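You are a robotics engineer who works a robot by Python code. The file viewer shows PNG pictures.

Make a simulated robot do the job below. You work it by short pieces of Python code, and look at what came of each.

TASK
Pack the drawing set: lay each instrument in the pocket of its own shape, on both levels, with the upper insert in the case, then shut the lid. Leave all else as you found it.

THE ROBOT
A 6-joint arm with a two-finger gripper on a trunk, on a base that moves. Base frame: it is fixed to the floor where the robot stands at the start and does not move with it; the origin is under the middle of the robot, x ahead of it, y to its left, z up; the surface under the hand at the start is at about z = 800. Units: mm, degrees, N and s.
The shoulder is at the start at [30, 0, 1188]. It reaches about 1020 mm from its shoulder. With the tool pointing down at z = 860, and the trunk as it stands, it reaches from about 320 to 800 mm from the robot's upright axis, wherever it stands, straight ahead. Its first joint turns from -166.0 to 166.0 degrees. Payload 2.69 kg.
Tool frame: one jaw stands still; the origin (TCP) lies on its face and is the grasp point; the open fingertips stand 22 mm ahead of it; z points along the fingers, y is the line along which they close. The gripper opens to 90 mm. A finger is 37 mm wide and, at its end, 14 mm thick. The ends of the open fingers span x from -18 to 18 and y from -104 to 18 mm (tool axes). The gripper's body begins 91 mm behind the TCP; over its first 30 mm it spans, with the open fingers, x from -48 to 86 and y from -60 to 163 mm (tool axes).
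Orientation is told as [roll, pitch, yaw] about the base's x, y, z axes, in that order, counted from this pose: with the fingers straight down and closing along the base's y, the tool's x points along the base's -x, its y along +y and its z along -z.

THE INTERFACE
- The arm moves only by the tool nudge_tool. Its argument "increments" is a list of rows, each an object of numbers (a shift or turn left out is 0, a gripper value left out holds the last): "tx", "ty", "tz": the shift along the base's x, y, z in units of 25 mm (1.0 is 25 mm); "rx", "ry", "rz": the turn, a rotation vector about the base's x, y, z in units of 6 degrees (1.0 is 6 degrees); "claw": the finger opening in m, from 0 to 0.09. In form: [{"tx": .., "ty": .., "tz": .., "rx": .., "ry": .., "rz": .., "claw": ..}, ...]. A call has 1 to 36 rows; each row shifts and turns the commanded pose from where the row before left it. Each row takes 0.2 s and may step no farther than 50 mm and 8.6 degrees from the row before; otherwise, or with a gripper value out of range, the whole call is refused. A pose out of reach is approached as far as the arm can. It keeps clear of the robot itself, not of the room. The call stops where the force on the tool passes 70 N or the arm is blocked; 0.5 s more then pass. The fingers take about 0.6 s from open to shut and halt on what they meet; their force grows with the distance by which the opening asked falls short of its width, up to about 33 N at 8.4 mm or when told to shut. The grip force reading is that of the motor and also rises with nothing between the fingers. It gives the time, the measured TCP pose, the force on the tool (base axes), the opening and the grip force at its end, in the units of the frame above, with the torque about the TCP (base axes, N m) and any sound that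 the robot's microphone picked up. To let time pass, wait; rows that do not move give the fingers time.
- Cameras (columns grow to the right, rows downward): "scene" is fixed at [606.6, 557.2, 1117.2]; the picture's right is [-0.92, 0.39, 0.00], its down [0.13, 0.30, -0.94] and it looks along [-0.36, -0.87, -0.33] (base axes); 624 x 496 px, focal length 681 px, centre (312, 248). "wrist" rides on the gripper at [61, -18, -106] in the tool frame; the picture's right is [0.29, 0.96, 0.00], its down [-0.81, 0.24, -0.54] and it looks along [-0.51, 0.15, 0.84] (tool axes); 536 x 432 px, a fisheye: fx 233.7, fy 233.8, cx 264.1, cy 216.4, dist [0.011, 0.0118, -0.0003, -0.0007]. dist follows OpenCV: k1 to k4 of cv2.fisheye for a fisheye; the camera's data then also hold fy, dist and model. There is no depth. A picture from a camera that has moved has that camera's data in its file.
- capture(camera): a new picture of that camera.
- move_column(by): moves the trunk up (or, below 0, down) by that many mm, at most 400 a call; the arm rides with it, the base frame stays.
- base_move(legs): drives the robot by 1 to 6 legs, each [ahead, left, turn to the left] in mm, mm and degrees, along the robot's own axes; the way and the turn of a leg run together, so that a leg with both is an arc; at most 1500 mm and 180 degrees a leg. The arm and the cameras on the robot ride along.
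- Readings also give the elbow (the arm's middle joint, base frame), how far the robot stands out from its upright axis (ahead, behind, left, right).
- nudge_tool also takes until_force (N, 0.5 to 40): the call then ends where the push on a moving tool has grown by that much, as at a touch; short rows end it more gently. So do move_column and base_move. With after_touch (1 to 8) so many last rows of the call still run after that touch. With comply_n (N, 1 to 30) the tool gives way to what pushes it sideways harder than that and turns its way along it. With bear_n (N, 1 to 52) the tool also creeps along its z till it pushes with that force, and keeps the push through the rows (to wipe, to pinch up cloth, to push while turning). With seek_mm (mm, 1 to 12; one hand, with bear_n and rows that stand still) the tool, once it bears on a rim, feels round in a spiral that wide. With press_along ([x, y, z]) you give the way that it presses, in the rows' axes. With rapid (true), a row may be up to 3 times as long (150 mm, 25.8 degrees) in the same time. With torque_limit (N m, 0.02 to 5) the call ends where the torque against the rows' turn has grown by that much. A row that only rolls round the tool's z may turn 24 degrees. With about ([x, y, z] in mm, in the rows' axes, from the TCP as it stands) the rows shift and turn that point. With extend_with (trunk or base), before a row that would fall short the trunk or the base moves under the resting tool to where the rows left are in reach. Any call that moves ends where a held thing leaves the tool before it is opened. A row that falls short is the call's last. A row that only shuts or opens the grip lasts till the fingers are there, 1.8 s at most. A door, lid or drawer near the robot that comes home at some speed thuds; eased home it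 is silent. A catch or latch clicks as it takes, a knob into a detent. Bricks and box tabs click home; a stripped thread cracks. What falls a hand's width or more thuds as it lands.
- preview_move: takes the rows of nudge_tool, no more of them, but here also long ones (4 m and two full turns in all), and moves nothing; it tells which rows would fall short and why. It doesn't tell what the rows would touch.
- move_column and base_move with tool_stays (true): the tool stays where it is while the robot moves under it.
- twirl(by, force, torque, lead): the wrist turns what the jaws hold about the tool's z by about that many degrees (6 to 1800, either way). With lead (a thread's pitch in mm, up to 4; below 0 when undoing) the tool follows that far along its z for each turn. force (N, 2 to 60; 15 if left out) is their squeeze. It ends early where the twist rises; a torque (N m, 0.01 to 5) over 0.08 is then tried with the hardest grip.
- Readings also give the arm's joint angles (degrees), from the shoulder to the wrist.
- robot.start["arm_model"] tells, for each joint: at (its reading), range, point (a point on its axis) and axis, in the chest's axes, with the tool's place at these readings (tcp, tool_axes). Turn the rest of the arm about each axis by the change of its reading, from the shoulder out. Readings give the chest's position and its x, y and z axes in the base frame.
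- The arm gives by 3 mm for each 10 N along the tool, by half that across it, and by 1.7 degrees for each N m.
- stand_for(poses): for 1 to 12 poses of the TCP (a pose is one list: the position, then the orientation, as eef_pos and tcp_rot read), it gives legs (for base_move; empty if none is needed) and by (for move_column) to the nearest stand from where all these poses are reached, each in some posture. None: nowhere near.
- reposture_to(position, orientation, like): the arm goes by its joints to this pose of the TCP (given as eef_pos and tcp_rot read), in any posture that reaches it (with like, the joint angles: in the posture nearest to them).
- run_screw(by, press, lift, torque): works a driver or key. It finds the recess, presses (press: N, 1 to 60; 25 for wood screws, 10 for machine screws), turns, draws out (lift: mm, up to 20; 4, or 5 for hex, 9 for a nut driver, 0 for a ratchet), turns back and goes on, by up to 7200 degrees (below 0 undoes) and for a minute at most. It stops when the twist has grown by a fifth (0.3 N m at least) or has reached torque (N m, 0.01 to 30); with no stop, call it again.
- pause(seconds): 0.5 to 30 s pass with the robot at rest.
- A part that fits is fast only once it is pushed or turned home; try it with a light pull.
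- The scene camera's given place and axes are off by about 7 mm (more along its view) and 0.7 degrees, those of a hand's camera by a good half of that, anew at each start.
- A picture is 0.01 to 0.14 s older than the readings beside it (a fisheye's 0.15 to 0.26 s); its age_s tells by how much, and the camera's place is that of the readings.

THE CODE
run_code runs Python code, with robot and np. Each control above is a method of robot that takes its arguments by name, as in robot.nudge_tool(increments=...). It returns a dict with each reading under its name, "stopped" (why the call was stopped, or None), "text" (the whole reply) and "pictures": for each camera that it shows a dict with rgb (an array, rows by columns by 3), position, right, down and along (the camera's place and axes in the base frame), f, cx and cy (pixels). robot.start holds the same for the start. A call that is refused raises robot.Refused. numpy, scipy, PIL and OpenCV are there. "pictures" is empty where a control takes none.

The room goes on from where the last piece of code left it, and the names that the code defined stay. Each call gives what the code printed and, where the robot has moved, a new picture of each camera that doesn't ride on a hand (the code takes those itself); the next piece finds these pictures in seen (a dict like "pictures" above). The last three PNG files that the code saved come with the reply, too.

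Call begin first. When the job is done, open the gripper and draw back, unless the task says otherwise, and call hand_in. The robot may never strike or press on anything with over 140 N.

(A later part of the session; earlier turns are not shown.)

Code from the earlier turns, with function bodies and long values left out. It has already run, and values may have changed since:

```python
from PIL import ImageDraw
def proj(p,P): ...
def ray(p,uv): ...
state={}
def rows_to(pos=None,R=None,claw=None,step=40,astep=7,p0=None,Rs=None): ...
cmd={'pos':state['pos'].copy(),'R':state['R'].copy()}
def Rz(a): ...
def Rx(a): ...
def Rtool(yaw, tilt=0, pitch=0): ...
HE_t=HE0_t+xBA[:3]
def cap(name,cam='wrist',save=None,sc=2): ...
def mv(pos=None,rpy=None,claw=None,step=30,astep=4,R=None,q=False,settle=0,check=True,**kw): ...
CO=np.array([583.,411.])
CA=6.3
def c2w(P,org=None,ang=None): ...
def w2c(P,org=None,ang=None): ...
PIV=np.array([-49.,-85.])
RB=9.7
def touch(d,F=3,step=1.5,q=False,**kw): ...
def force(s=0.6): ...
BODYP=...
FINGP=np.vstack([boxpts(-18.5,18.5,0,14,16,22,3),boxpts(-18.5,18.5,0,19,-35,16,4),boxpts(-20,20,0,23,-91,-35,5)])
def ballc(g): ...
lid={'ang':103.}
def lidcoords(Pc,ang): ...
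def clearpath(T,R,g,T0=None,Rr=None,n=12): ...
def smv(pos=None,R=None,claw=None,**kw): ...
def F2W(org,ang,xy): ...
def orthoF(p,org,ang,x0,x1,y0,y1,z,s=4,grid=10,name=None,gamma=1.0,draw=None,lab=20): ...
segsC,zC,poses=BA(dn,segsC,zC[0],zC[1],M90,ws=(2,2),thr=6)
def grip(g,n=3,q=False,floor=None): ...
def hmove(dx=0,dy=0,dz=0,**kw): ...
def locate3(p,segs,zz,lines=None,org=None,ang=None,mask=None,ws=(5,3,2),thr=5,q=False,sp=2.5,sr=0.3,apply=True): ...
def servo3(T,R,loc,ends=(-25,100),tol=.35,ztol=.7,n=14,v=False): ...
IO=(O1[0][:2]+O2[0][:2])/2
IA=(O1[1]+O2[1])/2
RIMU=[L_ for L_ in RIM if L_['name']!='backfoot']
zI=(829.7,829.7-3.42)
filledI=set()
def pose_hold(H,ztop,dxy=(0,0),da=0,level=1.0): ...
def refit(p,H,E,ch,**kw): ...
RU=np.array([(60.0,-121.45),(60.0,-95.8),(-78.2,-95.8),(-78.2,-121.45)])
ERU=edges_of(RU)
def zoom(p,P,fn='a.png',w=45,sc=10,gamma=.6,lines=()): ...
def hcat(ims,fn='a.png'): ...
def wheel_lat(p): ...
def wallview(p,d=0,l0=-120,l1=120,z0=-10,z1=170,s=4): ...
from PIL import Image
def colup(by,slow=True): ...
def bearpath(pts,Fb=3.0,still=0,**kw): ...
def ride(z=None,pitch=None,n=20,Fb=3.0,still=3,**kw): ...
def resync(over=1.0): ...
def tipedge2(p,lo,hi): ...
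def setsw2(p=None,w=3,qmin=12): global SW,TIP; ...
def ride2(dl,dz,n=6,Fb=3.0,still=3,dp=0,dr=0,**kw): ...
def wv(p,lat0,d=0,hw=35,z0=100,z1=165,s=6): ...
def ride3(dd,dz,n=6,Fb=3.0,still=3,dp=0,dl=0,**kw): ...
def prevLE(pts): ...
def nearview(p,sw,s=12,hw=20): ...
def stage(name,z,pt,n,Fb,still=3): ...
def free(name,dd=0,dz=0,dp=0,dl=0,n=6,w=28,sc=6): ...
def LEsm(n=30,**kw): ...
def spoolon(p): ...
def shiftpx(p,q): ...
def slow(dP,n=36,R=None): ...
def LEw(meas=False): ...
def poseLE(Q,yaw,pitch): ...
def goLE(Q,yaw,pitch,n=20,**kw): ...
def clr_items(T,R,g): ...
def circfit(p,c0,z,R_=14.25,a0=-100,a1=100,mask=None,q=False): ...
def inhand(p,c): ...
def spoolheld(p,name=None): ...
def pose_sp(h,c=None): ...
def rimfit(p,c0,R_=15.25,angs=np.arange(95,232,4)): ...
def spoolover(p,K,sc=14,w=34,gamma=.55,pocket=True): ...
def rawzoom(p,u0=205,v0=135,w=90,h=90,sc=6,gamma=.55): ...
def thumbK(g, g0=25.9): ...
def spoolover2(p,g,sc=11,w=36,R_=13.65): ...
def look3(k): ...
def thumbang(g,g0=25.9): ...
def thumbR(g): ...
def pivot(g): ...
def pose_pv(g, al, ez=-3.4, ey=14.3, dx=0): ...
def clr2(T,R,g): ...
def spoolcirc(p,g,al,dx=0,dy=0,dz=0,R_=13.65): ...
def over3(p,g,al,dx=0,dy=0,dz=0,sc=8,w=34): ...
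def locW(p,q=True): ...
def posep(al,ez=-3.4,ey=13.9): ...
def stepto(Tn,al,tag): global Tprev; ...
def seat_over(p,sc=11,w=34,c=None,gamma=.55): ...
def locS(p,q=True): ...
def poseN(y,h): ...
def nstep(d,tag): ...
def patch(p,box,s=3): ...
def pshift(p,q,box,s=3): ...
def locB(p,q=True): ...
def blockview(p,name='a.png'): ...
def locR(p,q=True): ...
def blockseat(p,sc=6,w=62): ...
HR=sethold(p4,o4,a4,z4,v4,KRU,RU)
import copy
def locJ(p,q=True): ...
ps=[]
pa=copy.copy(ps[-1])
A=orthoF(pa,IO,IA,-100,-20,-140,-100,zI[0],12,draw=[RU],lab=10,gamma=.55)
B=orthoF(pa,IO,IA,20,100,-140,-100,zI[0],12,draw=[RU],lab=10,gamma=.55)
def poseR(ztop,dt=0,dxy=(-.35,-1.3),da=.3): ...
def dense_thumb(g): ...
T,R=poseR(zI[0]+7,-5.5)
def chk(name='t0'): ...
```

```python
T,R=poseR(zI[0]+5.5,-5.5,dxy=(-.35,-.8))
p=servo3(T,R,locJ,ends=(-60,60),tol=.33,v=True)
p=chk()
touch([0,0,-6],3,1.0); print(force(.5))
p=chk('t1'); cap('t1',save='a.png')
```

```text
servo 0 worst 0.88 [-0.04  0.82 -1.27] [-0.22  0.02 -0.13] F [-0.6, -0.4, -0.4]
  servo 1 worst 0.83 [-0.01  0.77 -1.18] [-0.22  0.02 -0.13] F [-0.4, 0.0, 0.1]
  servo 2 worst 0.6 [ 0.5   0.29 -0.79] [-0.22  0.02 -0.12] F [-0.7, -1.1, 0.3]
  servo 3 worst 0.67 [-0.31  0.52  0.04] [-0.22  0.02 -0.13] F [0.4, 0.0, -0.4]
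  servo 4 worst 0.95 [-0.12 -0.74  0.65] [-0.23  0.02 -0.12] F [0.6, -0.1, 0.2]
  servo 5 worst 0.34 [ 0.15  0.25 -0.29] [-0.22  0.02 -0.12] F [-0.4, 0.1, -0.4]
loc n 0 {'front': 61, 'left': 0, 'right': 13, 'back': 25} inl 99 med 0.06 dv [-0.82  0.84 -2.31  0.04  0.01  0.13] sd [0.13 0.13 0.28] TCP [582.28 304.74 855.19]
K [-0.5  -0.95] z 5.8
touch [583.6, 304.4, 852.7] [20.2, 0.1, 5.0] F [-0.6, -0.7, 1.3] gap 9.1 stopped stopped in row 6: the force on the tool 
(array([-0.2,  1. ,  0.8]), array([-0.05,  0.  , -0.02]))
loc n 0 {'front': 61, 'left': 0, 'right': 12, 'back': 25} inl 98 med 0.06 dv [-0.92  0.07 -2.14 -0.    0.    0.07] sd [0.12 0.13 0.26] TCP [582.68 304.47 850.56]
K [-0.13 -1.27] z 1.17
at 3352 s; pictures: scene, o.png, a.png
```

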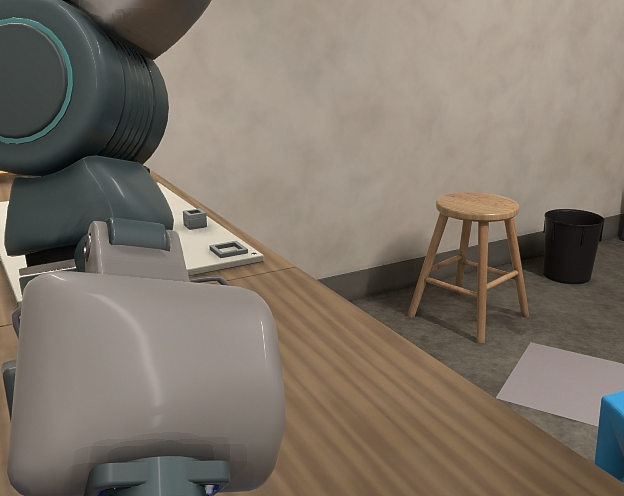

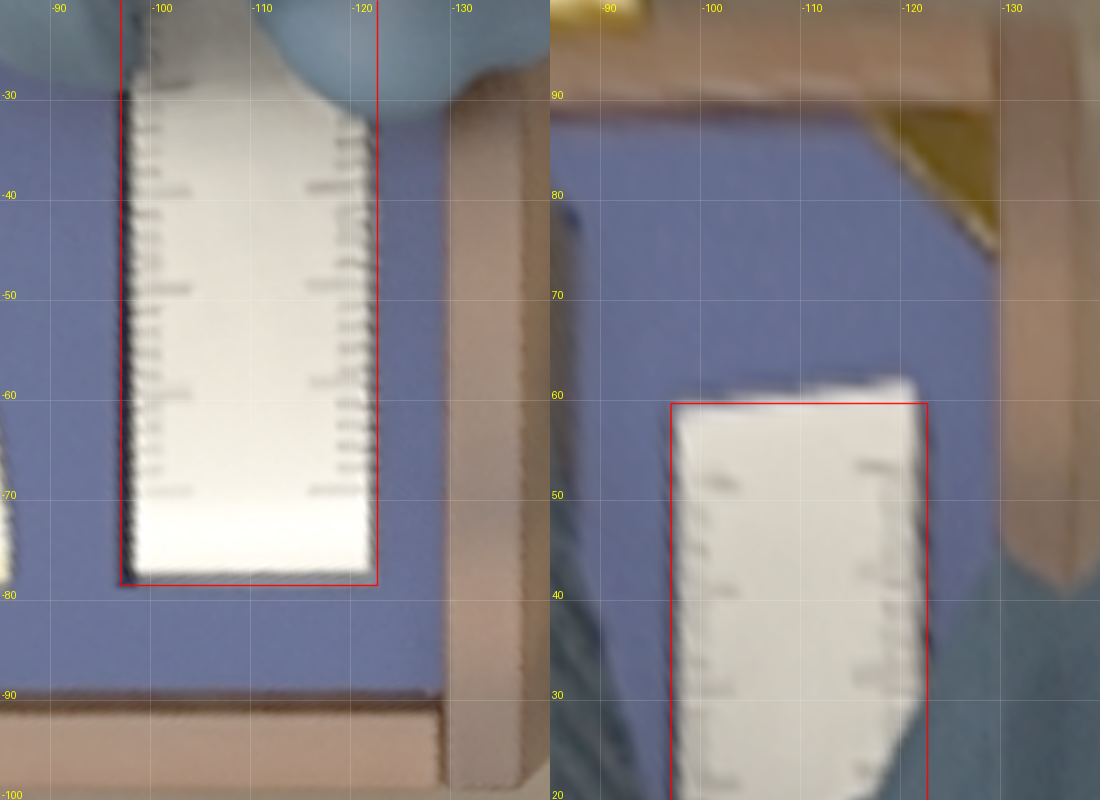

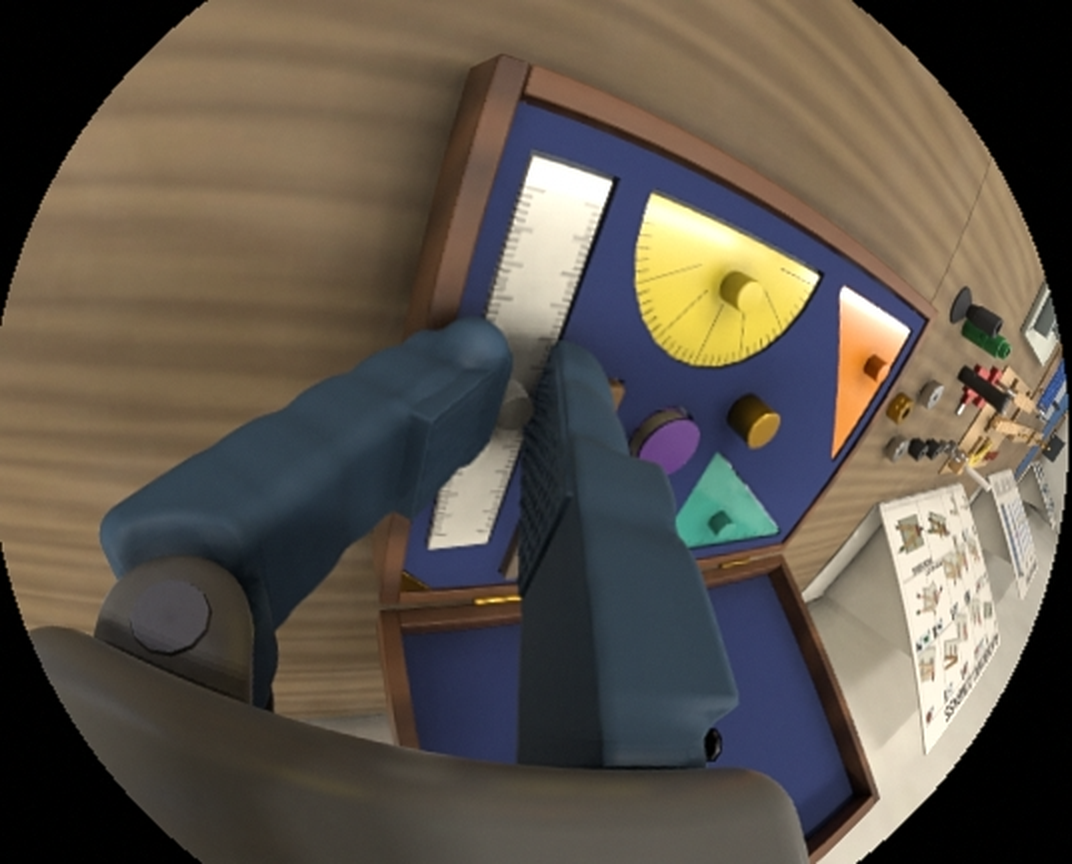

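```python
hmove(dz=1.2,settle=0); grip(13,2,floor=800)
p=chk('t1'); cap('t1',save='a.png'); print(force(.5))
```

```text
grip: gap 10.0 force 0.1 F [-1.1, 4.2, 5.4] pos [582.4, 303.6, 857.2] None
loc n 0 {'front': 61, 'left': 0, 'right': 12, 'back': 25} inl 98 med 0.07 dv [-0.45  0.2  -3.46 -0.    0.    0.03] sd [0.12 0.13 0.26] TCP [581.95 303.8  853.74]
K [-0.93 -1.85] z 4.35
(array([-1.6,  3.4,  5.6]), array([0., 0., 0.]))
at 3354 s; pictures: scene, o.png, a.png
```

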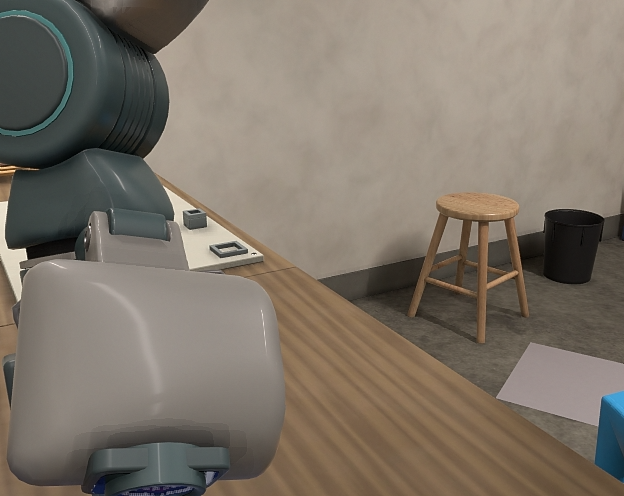

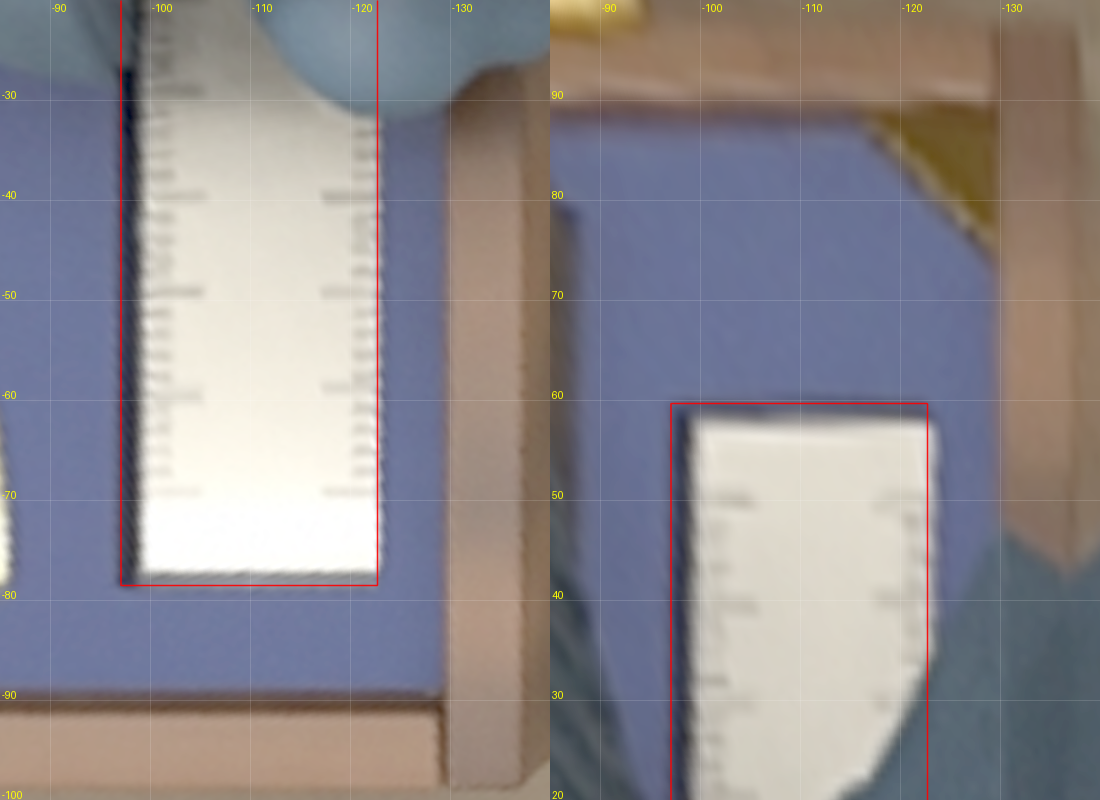

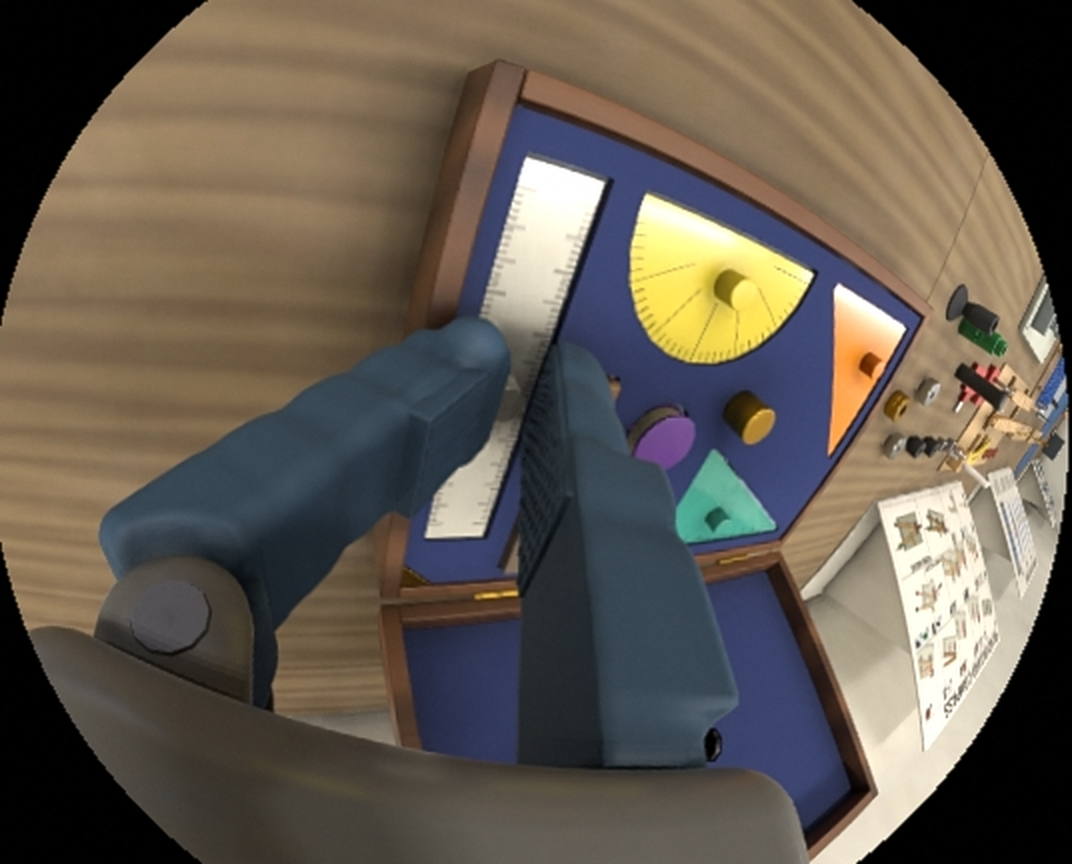

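```python
hmove(dz=16,step=3,settle=0); mv(cmd['pos']+[0,0,30],settle=2,step=8)
print(force(.5))
p=cap('t2',save='a.png'); locate3(p,[],zC,lines=RIMU,q=False)
orthoF(p,IO,IA,-100,100,-140,-40,zI[0],6,draw=[RU+[-.35,-1.3]],lab=10,name='o.png',gamma=.7)
```

```text
t 3356.6 pos [582.9, 304.0, 901.0] rot [20.3, 0.1, 4.9] err [-2.6  2.9  1.1] [-0.3 -0.   0.2] F [-1.6, 0.0, 0.1] gap 12.4 grip 0.0 J [28.3, 45.7, -33.4] stopped None 
(array([-0.3, -0.3,  0.8]), array([ 0.01,  0.04, -0.01]))
loc n 0 {'front': 61, 'left': 41, 'right': 17, 'back': 23} inl 140 med 0.05 dv [-0.17  0.26 -0.89  0.07  0.01  0.06] sd [0.17 0.14 0.37] TCP [582.83 304.46 899.91]
at 3357 s; pictures: scene, a.png, o.png
```

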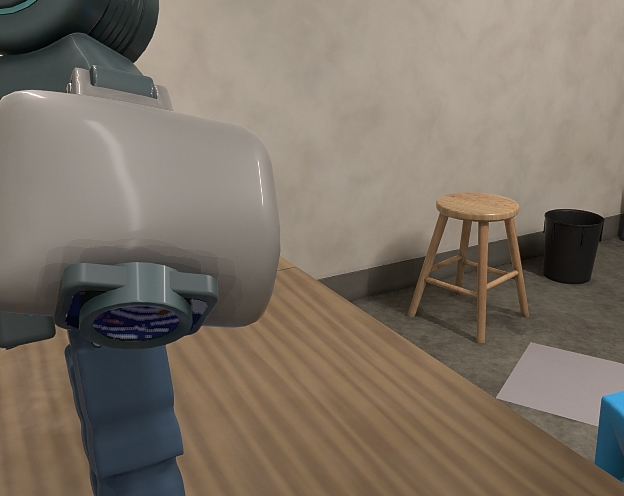

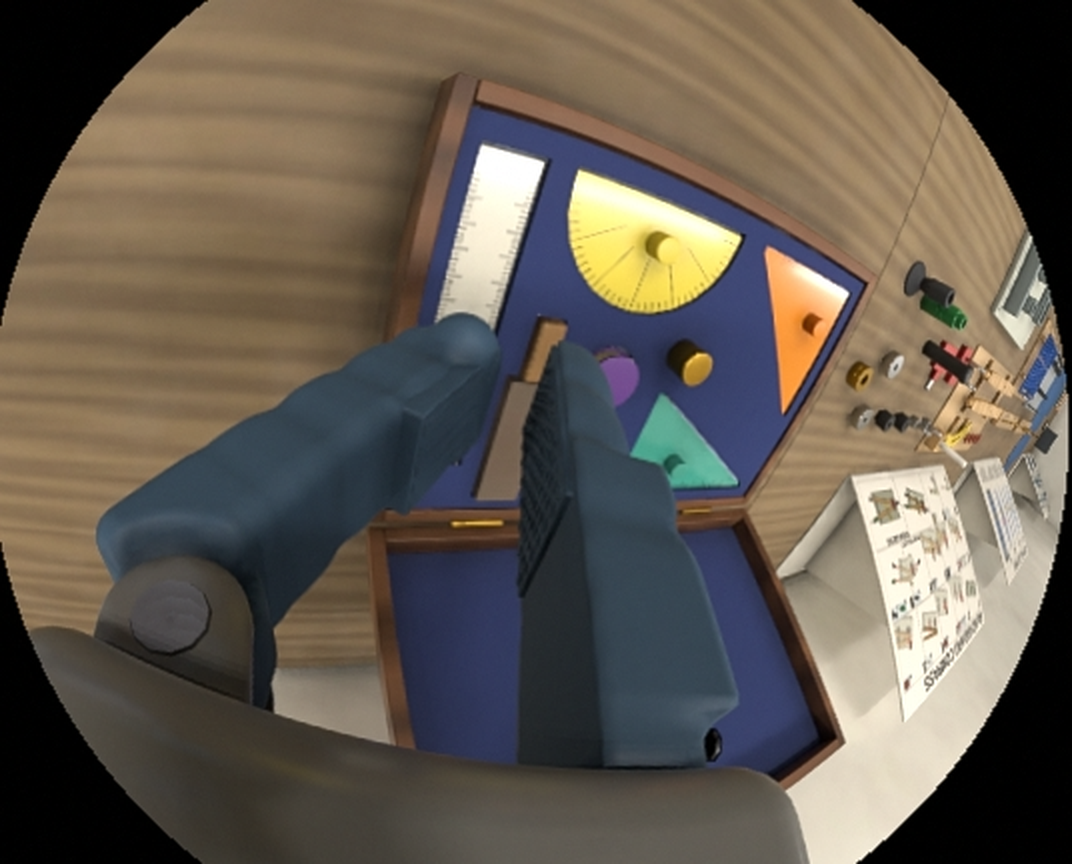

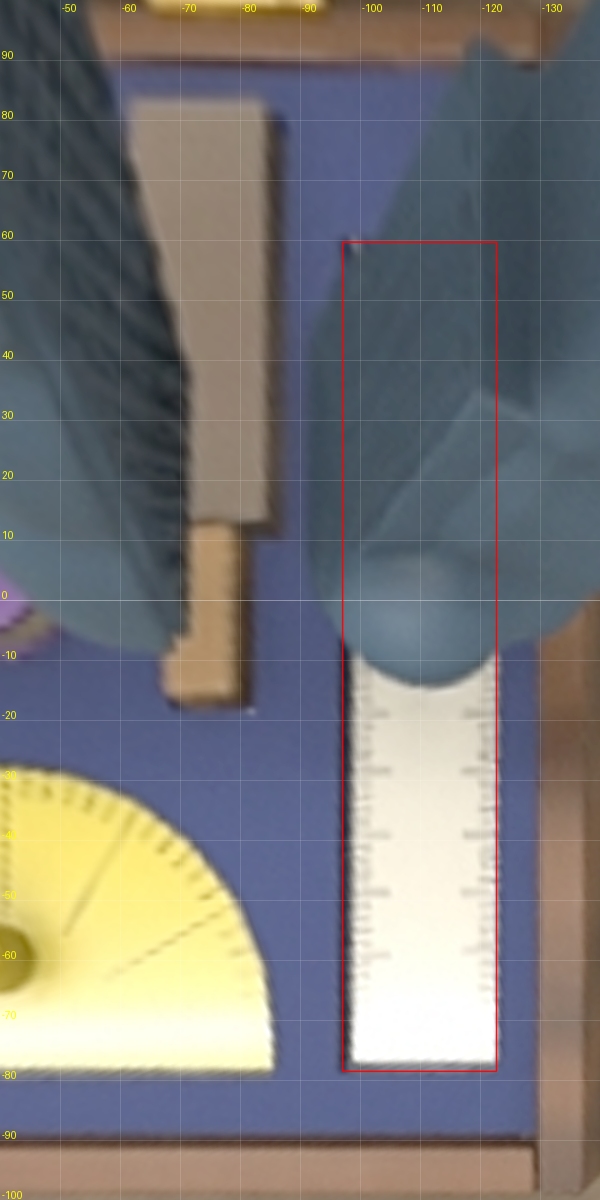

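```python
filledI.add('ruler')
print(lid); print(BODYP.shape,BODYP.min(0),BODYP.max(0)); print(FINGP.shape,FINGP.min(0),FINGP.max(0))
```

```text
{'ang': 103.0}
(1402, 3) [ -60.  -74. -300.] [ 86. 163. -88.]
(878, 3) [-20.   0. -91.] [20. 23. 22.]
at 3357 s; pictures: none, as the robot has not moved
```

```python
smv(cmd['pos']+[-30,0,40],settle=0,q=True)
R=Rtool(CA,0,-10); cc=R@HE_t
for nm,cxy in (('fa',(-20,-85)),('fb',(-20,0)),('fc',(-20,85))):
    xy=c2w(cxy,CO,CA); T=np.array([xy[0]-cc[0],xy[1]-cc[1],905.])
    print(nm,T.round(0),clearpath(T,R,60), robot.preview_move(increments=rows_to(T,R,None,40,7,cmd['pos'],cmd['R']))['text'][:200])
```

```text
fa [651. 351. 905.] ({}, {}) every row is in reach
fb [645. 436. 905.] ({}, {}) every row is in reach
fc [638. 520. 905.] ({}, {}) every row is in reach
at 3358 s; pictures: scene
```

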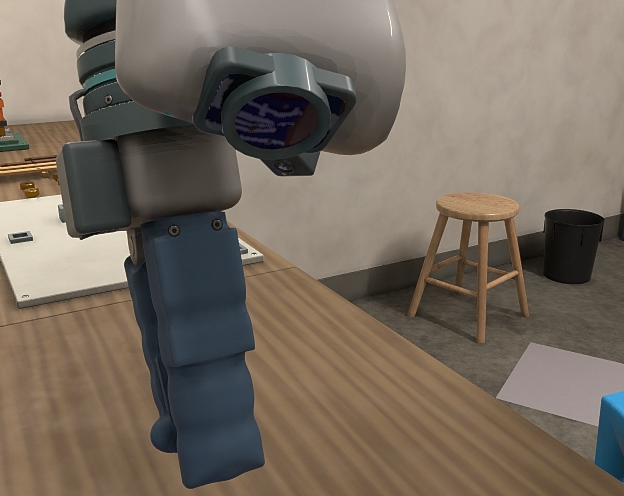

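```python
ims=[]
for nm,cxy in (('fa',(-20,-95)),('fb',(-20,-10))):
    xy=c2w(cxy,CO,CA); T=np.array([xy[0]-cc[0],xy[1]-cc[1],905.])
    smv(T,R,claw=60,settle=2,q=True); p=cap(nm,save=nm+'.png'); locate3(p,[],zC,lines=RIMU,q=False)
    ims.append(Image.fromarray(orthoF(p,IO,IA,-100,100,-140,140,zI[0],4,grid=0,gamma=.7)))
W=Image.new('RGB',(1120,1600)); W.paste(ims[0],(0,0)); W.paste(ims[1],(0,800)); W.save('o.png')
```

```text
loc n 0 {'front': 0, 'left': 35, 'right': 27, 'back': 47} inl 109 med 0.09 dv [ 1.13  1.68  0.3  -0.    0.24  0.03] sd [0.56 0.19 0.37] TCP [651.03 345.88 905.1 ]
loc n 0 {'front': 0, 'left': 40, 'right': 25, 'back': 36} inl 100 med 0.07 dv [-1.16  1.46 -1.35  0.01 -0.01  0.08] sd [0.24 0.28 0.14] TCP [640.74 430.16 903.45]
at 3361 s; pictures: scene, fa.png, fb.png, o.png
```

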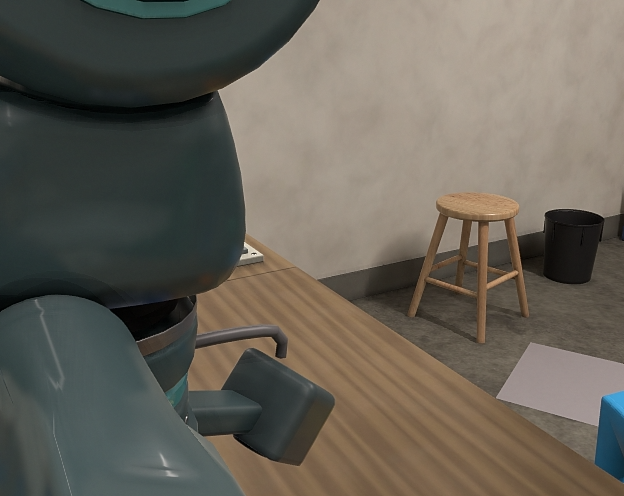

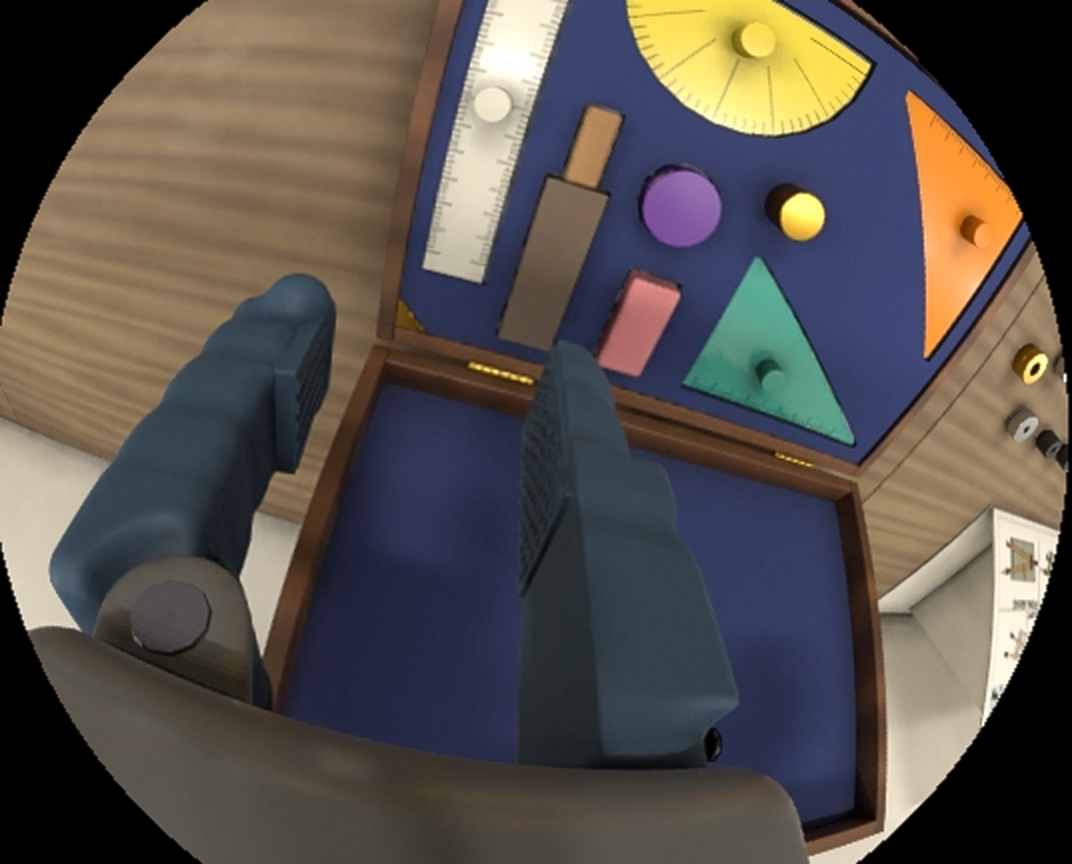

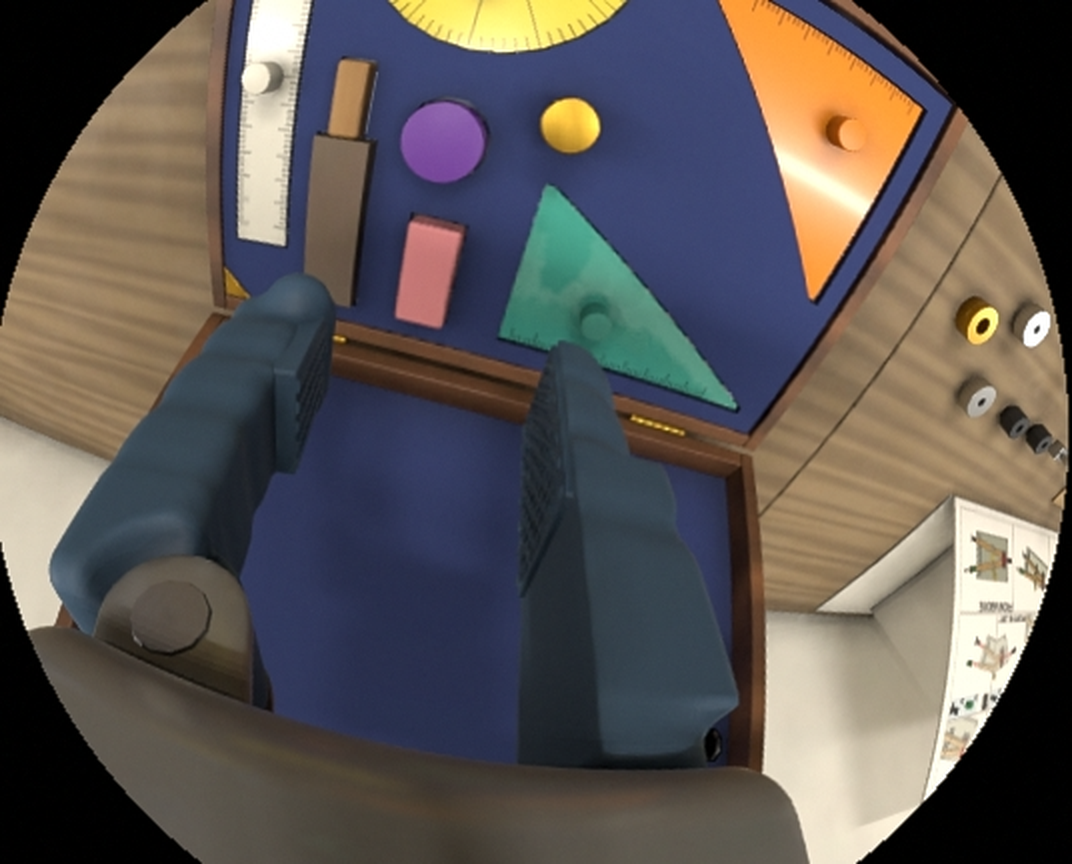

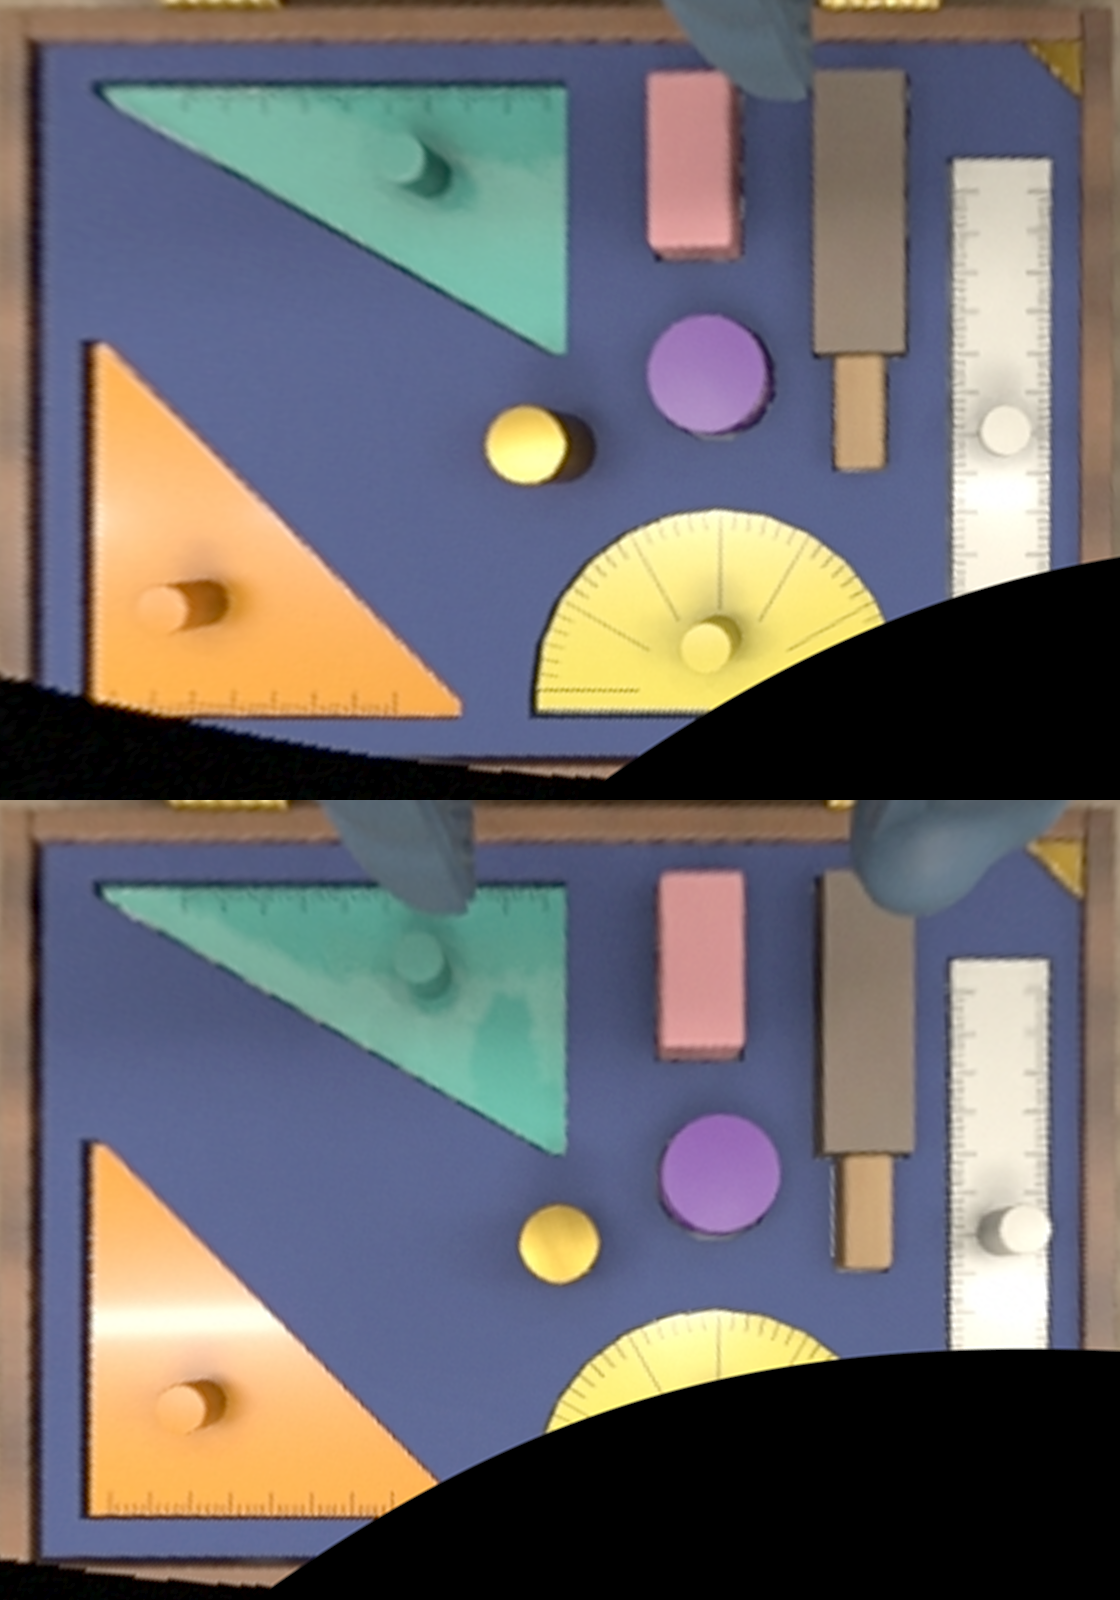

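```python
print(state['r']['joint angles'],state['r']['robot x, y, heading'],state['r']['chest position'])
print([ (j['range']) for j in robot.start['arm_model']['joints']] if isinstance(robot.start['arm_model'],dict) and 'joints' in robot.start['arm_model'] else robot.start['arm_model'])
smv(cmd['pos']+[-40,-20,60],settle=0,q=True)
R=Rtool(CA,0,-5); xy=c2w((75,-40),CO,CA); T=np.r_[xy,1040.]
print(clearpath(T,R,60), robot.preview_move(increments=rows_to(T,R,None,40,7,cmd['pos'],cmd['R']))['text'][:200])
smv(T,R,settle=2); p=cap('l0',save='a.png')
```

```text
[-12.0, 54.7, 0.0, 84.1, -2.9, 30.9, 9.0] [-53.4, 297.5, -0.7] [-48.2, 299.7, 1196.4]
{'at': [40.37, 26.44, 0.0, 119.79, 0.03, 33.69, -40.41], 'range': [[-164.0, 164.0], [-84.0, 118.0], [0.0, 0.0], [2.0, 147.0], [-164.0, 164.0], [-115.0, 115.0], [-172.0, 172.0]], 'point': [[27.7, 1.6, -172.4], [27.4, 1.9, 0.7], [68.4, -33.1, 109.8], [191.2, -137.5, 346.9], [267.1, -202.1, 269.5], [375.4, -294.1, 58.3], [375.6, -294.2, -11.7]], 'axis': [[0.0022, -0.0016, -1.0], [0.6477, 0.7619, 0.0002], [0.0, 0.0, 0.0], [0.6477, 0.7619, 0.0002], [0.4253, -0.3614, -0.8298], [0.6481, 0.7615, 0.0006], [0.0035, -0.0022, -1.0]], 'slides': [False, False, False, False, False, False, False], 'tcp': [376.2, -294.6, -179.7], 'tool_axes': [[-1.0, -0.0001, -0.0035], [-0.0001, 1.0, -0.0022], [0.0035, -0.0022, -1.0]]}
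({}, {}) every row is in reach
t 3363.8 pos [660.1, 378.2, 1040.6] rot [-0.5, -5.1, 4.9] err [-4.3  0.5  0.6] [-0.5 -0.1  0.2] F [0.9, -0.4, -0.3] gap 59.8 grip 0.0 J [-0.8, 53.1, 2.4] stopped None
at 3364 s; pictures: scene, a.png
```

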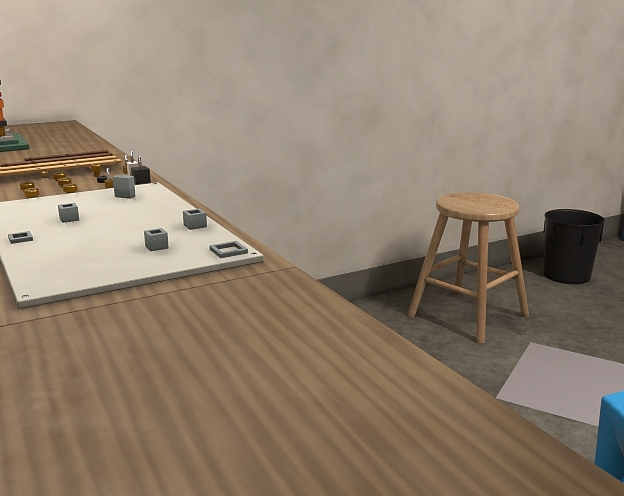

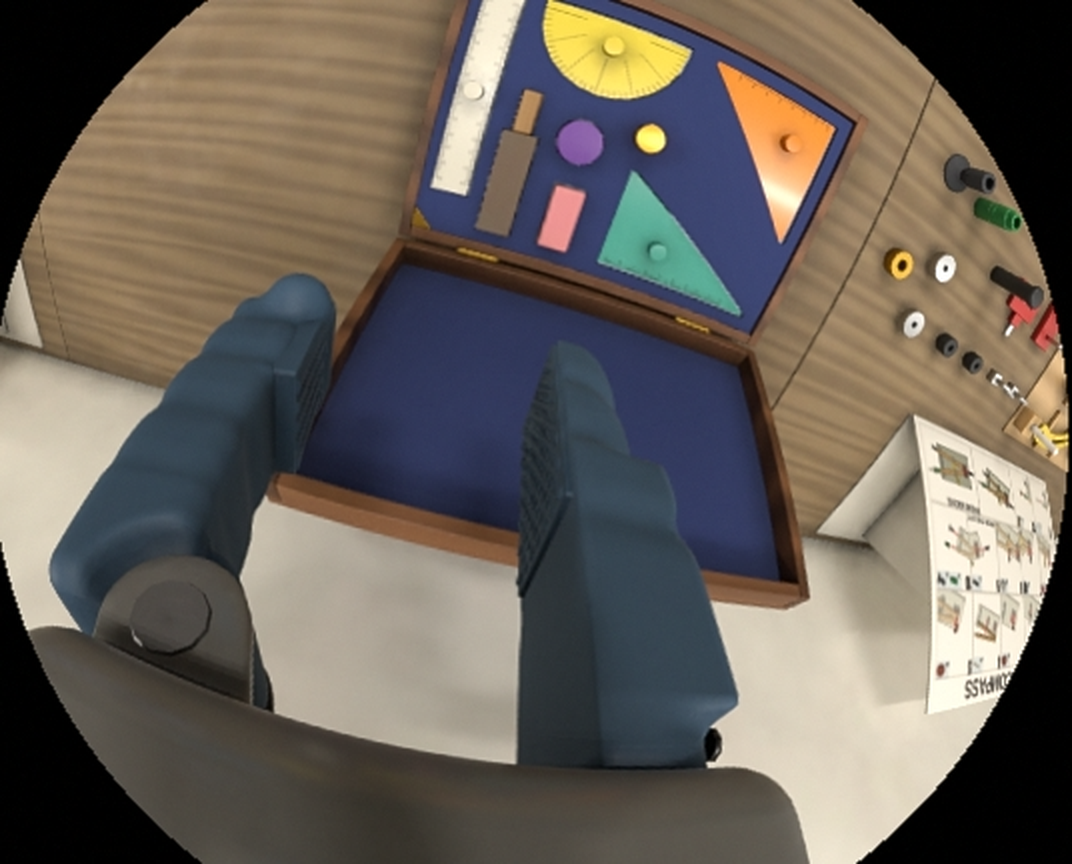

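```python
xy=c2w((100,25),CO,CA); smv(np.r_[xy,1075.],R,settle=2); p0=cap('l0',save='a.png'); locate3(p0,[],zC,lines=RIMU,q=False)
R=Rtool(CA+90,0,0); xy=c2w((115,-20),CO,CA); T=np.r_[xy,1085.]
print(clearpath(T,R,60), robot.preview_move(increments=rows_to(T,R,None,40,7,cmd['pos'],cmd['R']))['text'][:200])
smv(T,R,settle=2); p1=cap('l1',save='b.png'); locate3(p1,[],zC,lines=RIMU,q=False)
```

```text
t 3365.0 pos [680.4, 444.7, 1076.1] rot [-0.6, -5.1, 4.9] err [-3.7  0.2  1.1] [-0.6 -0.1  0.2] F [0.2, 0.2, -0.3] gap 59.8 grip 0.1 J [-1.4, 61.2, 8.0] stopped None 
loc n 0 {'front': 11, 'left': 41, 'right': 25, 'back': 58} inl 135 med 0.08 dv [1.34 2.72 1.79 0.06 0.01 0.19] sd [0.47 0.78 0.38] TCP [ 681.74  447.42 1077.89]
({}, {}) every row is in reach
t 3370.1 pos [700.5, 403.8, 1085.9] rot [-0.2, 0.0, 94.8] err [-2.2  2.9  0.9] [ 0.  -0.2  0.1] F [0.0, -1.0, 0.5] gap 59.8 grip 0.0 J [0.0, 72.8, -86.5] stopped None 
loc n 0 {'front': 61, 'left': 1, 'right': 38, 'back': 45} inl 144 med 0.05 dv [2.33 2.   3.1  0.02 0.   0.21] sd [0.45 0.63 0.63] TCP [ 702.83  405.8  1089.  ]
at 3370 s; pictures: scene, a.png, b.png
```

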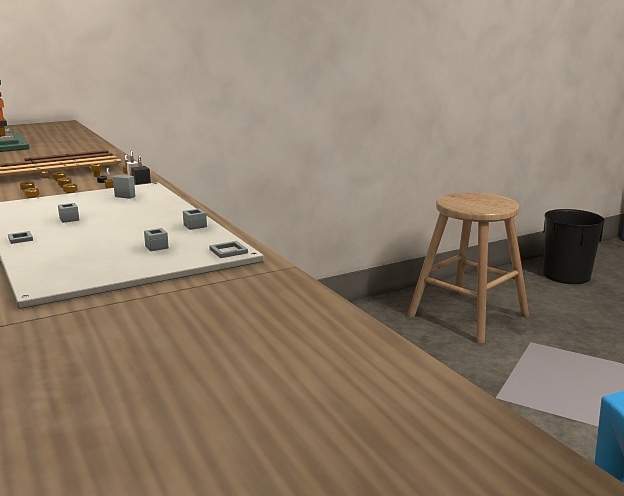

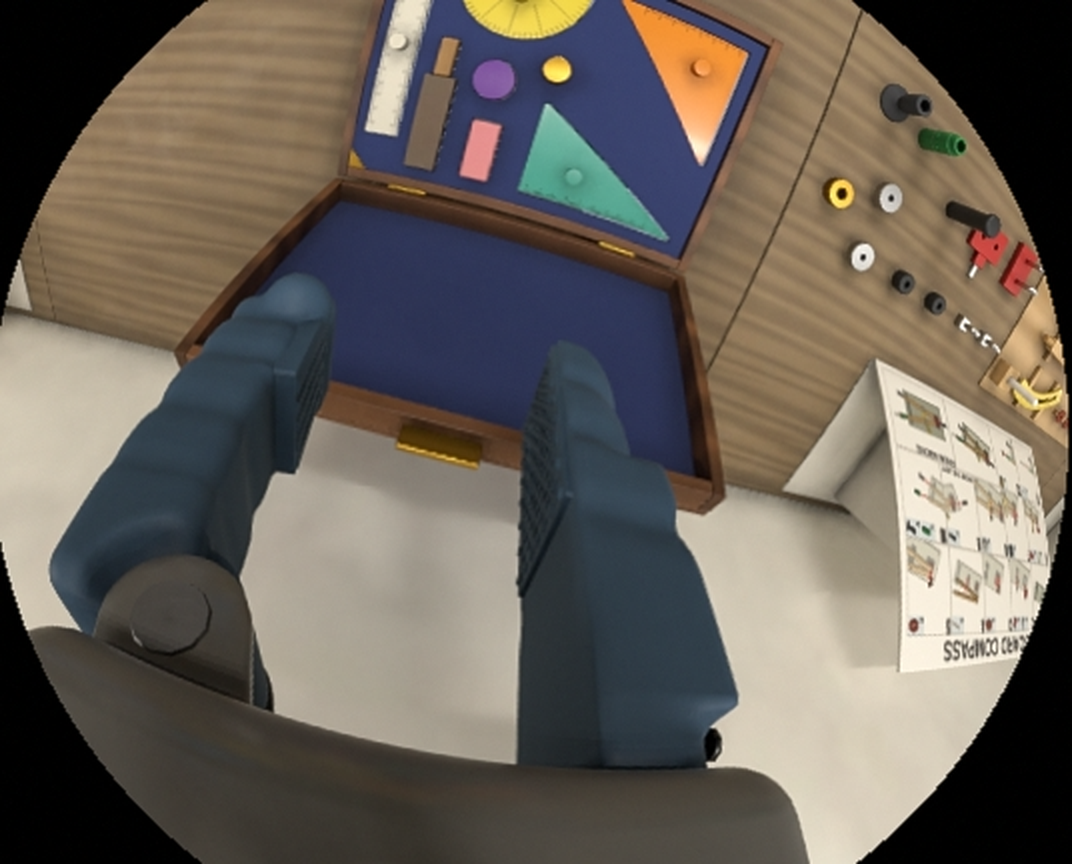

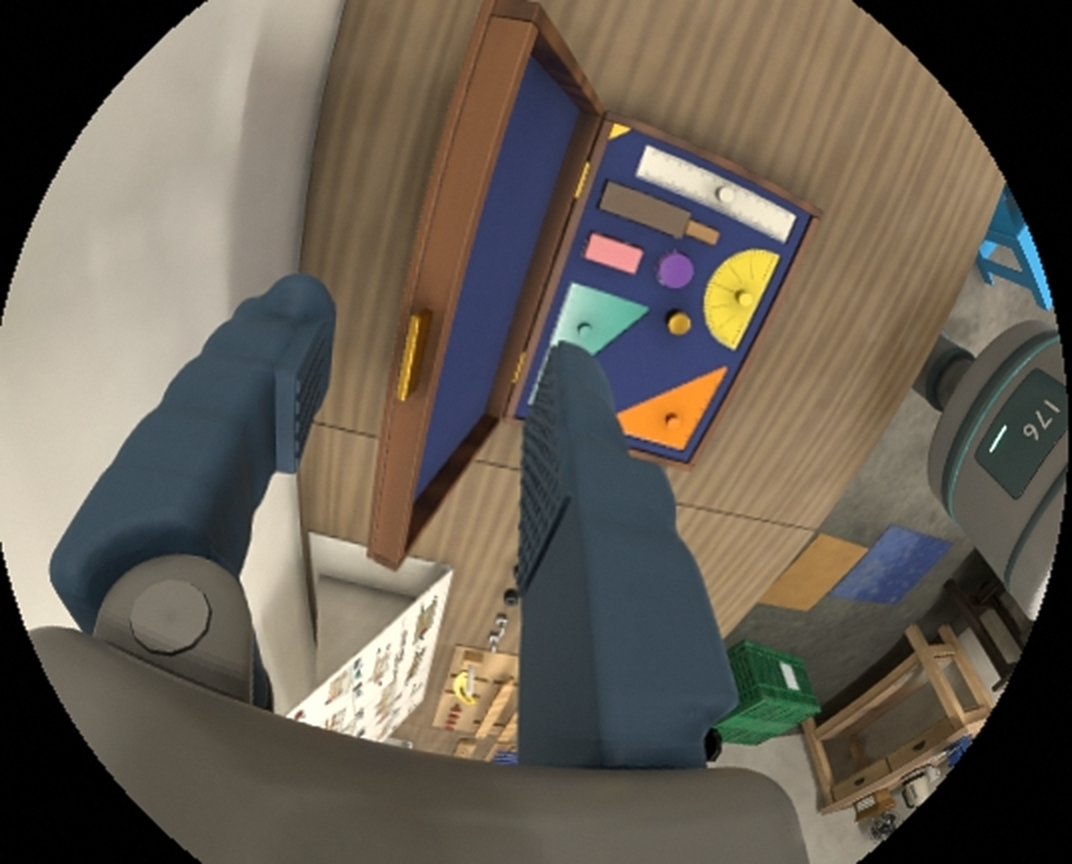

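```python
def L2W(L,ang):
    a=np.radians(ang); u=np.array([-np.cos(a),0,np.sin(a)]); n=np.array([np.sin(a),0,np.cos(a)]); L=np.atleast_2d(np.array(L,float))
    Pc=np.array([99,0,831.5])+L[:,:1]*u+L[:,1:2]*np.array([0,1.,0])+L[:,2:]*n
    return np.c_[c2w(Pc[:,:2],CO,CA),Pc[:,2]]
def W2L(W,ang):
    W=np.atleast_2d(W); return lidcoords(np.c_[w2c(W[:,:2],CO,CA),W[:,2]],ang)
def lidlines(ang,U=197,Th=21):
    out=[]
    for w_,col in ((0,(255,0,0)),(Th,(0,255,255))):
        out.append((L2W([[U,y_,w_] for y_ in np.linspace(-136.5,140.3,30)],ang),col))
    return out
def zgrid(p,P,w=30,sc=14,lines=()):
    I=zoom(p,P,fn=None,w=w,sc=sc,gamma=.7,lines=lines); uv=proj(p,P); u0,v0=max(int(uv[0]-w),0),max(int(uv[1]-w),0); d=ImageDraw.Draw(I,'RGBA')
    for u in range((u0//10+1)*10,u0+2*w,10): d.line([((u+.5-u0)*sc,0),((u+.5-u0)*sc,I.height)],fill=(255,255,255,50)); d.text(((u+.5-u0)*sc+2,2),str(u),fill=(255,255,0,255))
    for v in range((v0//10+1)*10,v0+2*w,10): d.line([(0,(v+.5-v0)*sc),(I.width,(v+.5-v0)*sc)],fill=(255,255,255,50)); d.text((2,(v+.5-v0)*sc+2),str(v),fill=(255,255,0,255))
    return I
c=L2W([203,2,12],103)[0]
hcat([zgrid(p0,c,w=32,sc=11,lines=lidlines(103)),zgrid(p1,c,w=32,sc=11,lines=lidlines(103))],'o.png')
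```

```text
at 3370 s; pictures: o.png
```

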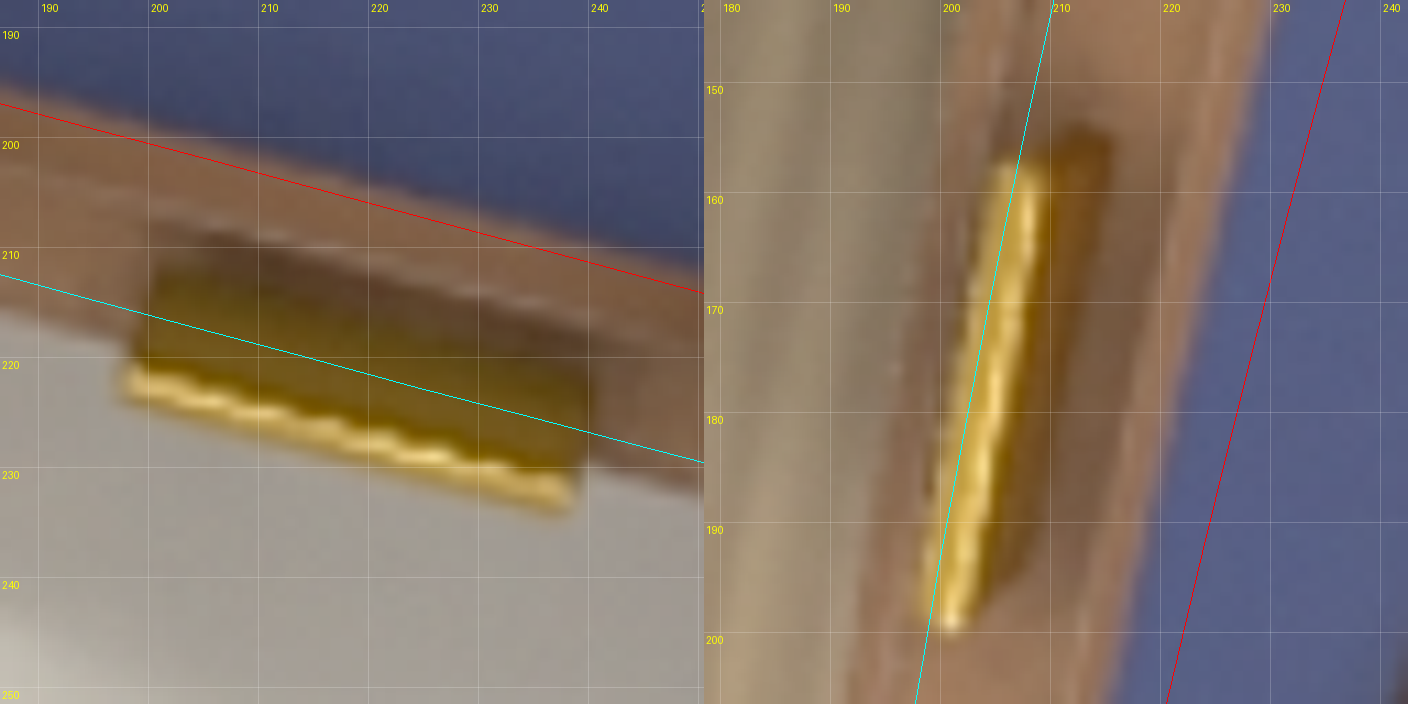

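```python
def tri2(obs):
    A=np.zeros((3,3)); b=np.zeros(3)
    for p,uv in obs:
        d=ray(p,np.array(uv,float)); d=d/np.linalg.norm(d); M=np.eye(3)-np.outer(d,d); A+=M; b+=M@np.array(p['position'])
    X=np.linalg.solve(A,b); return X,[np.round(proj(p,X)-uv,1) for p,uv in obs]
for nm,a,b in (('tip-',(198.3,221.0),(209.3,157.5)),('tip+',(238.8,231.3),(202.5,200)),('base-',(200.8,211.8),(215.7,154.5)),('base+',(240.8,221.3),(207.8,194.5))):
    X,e=tri2([(p0,a),(p1,b)]); print(nm,X.round(1),W2L(X,105).round(1),e)
# edges as planes
def edgept(uv0,uv1):
    A=[];b=[]
    for p,uv in ((p0,uv0),(p1,uv1)):
        d=ray(p,np.array(uv,float)); C=np.array(p['position']); c2=W2L(C,105)[0][[0,2]]; d2=W2L(C+d,105)[0][[0,2]]-c2; n=np.array([d2[1],-d2[0]]); A.append(n); b.append(n@c2)
    return np.linalg.solve(A,b).round(1)
print('rim outer',edgept((220,210.7),(217.6,180)),'rim inner',edgept((220,204),(220.8,180)),'back',edgept((195,218),(197.8,170)))
hcat([zoom(p0,c,fn=None,w=170,sc=2,gamma=.7,lines=lidlines(105,198,24)),zoom(p1,c,fn=None,w=170,sc=2,gamma=.7,lines=lidlines(105,198,24))],'o.png')
```

```text
tip- [ 746.7  410.2 1031. ] [[208.4 -14.4   6.9]] [array([0.5, 0.8]), array([ 0.8, -0.7])]
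tip+ [ 741.9  445.5 1033. ] [[209.9  21.3   4.5]] [array([0.7, 1.3]), array([ 1.1, -1.1])]
base- [ 743.6  409.5 1022.3] [[199.1 -14.8   6.1]] [array([0.5, 0.8]), array([ 0.8, -0.7])]
base+ [ 739.8  445.3 1022.3] [[198.9  21.2   5.3]] [array([0.8, 1.3]), array([ 1.1, -1.1])]
rim outer [195.3   1.6] rim inner [188.5   1.3] back [196.6  20.7]
at 3370 s; pictures: o.png
```

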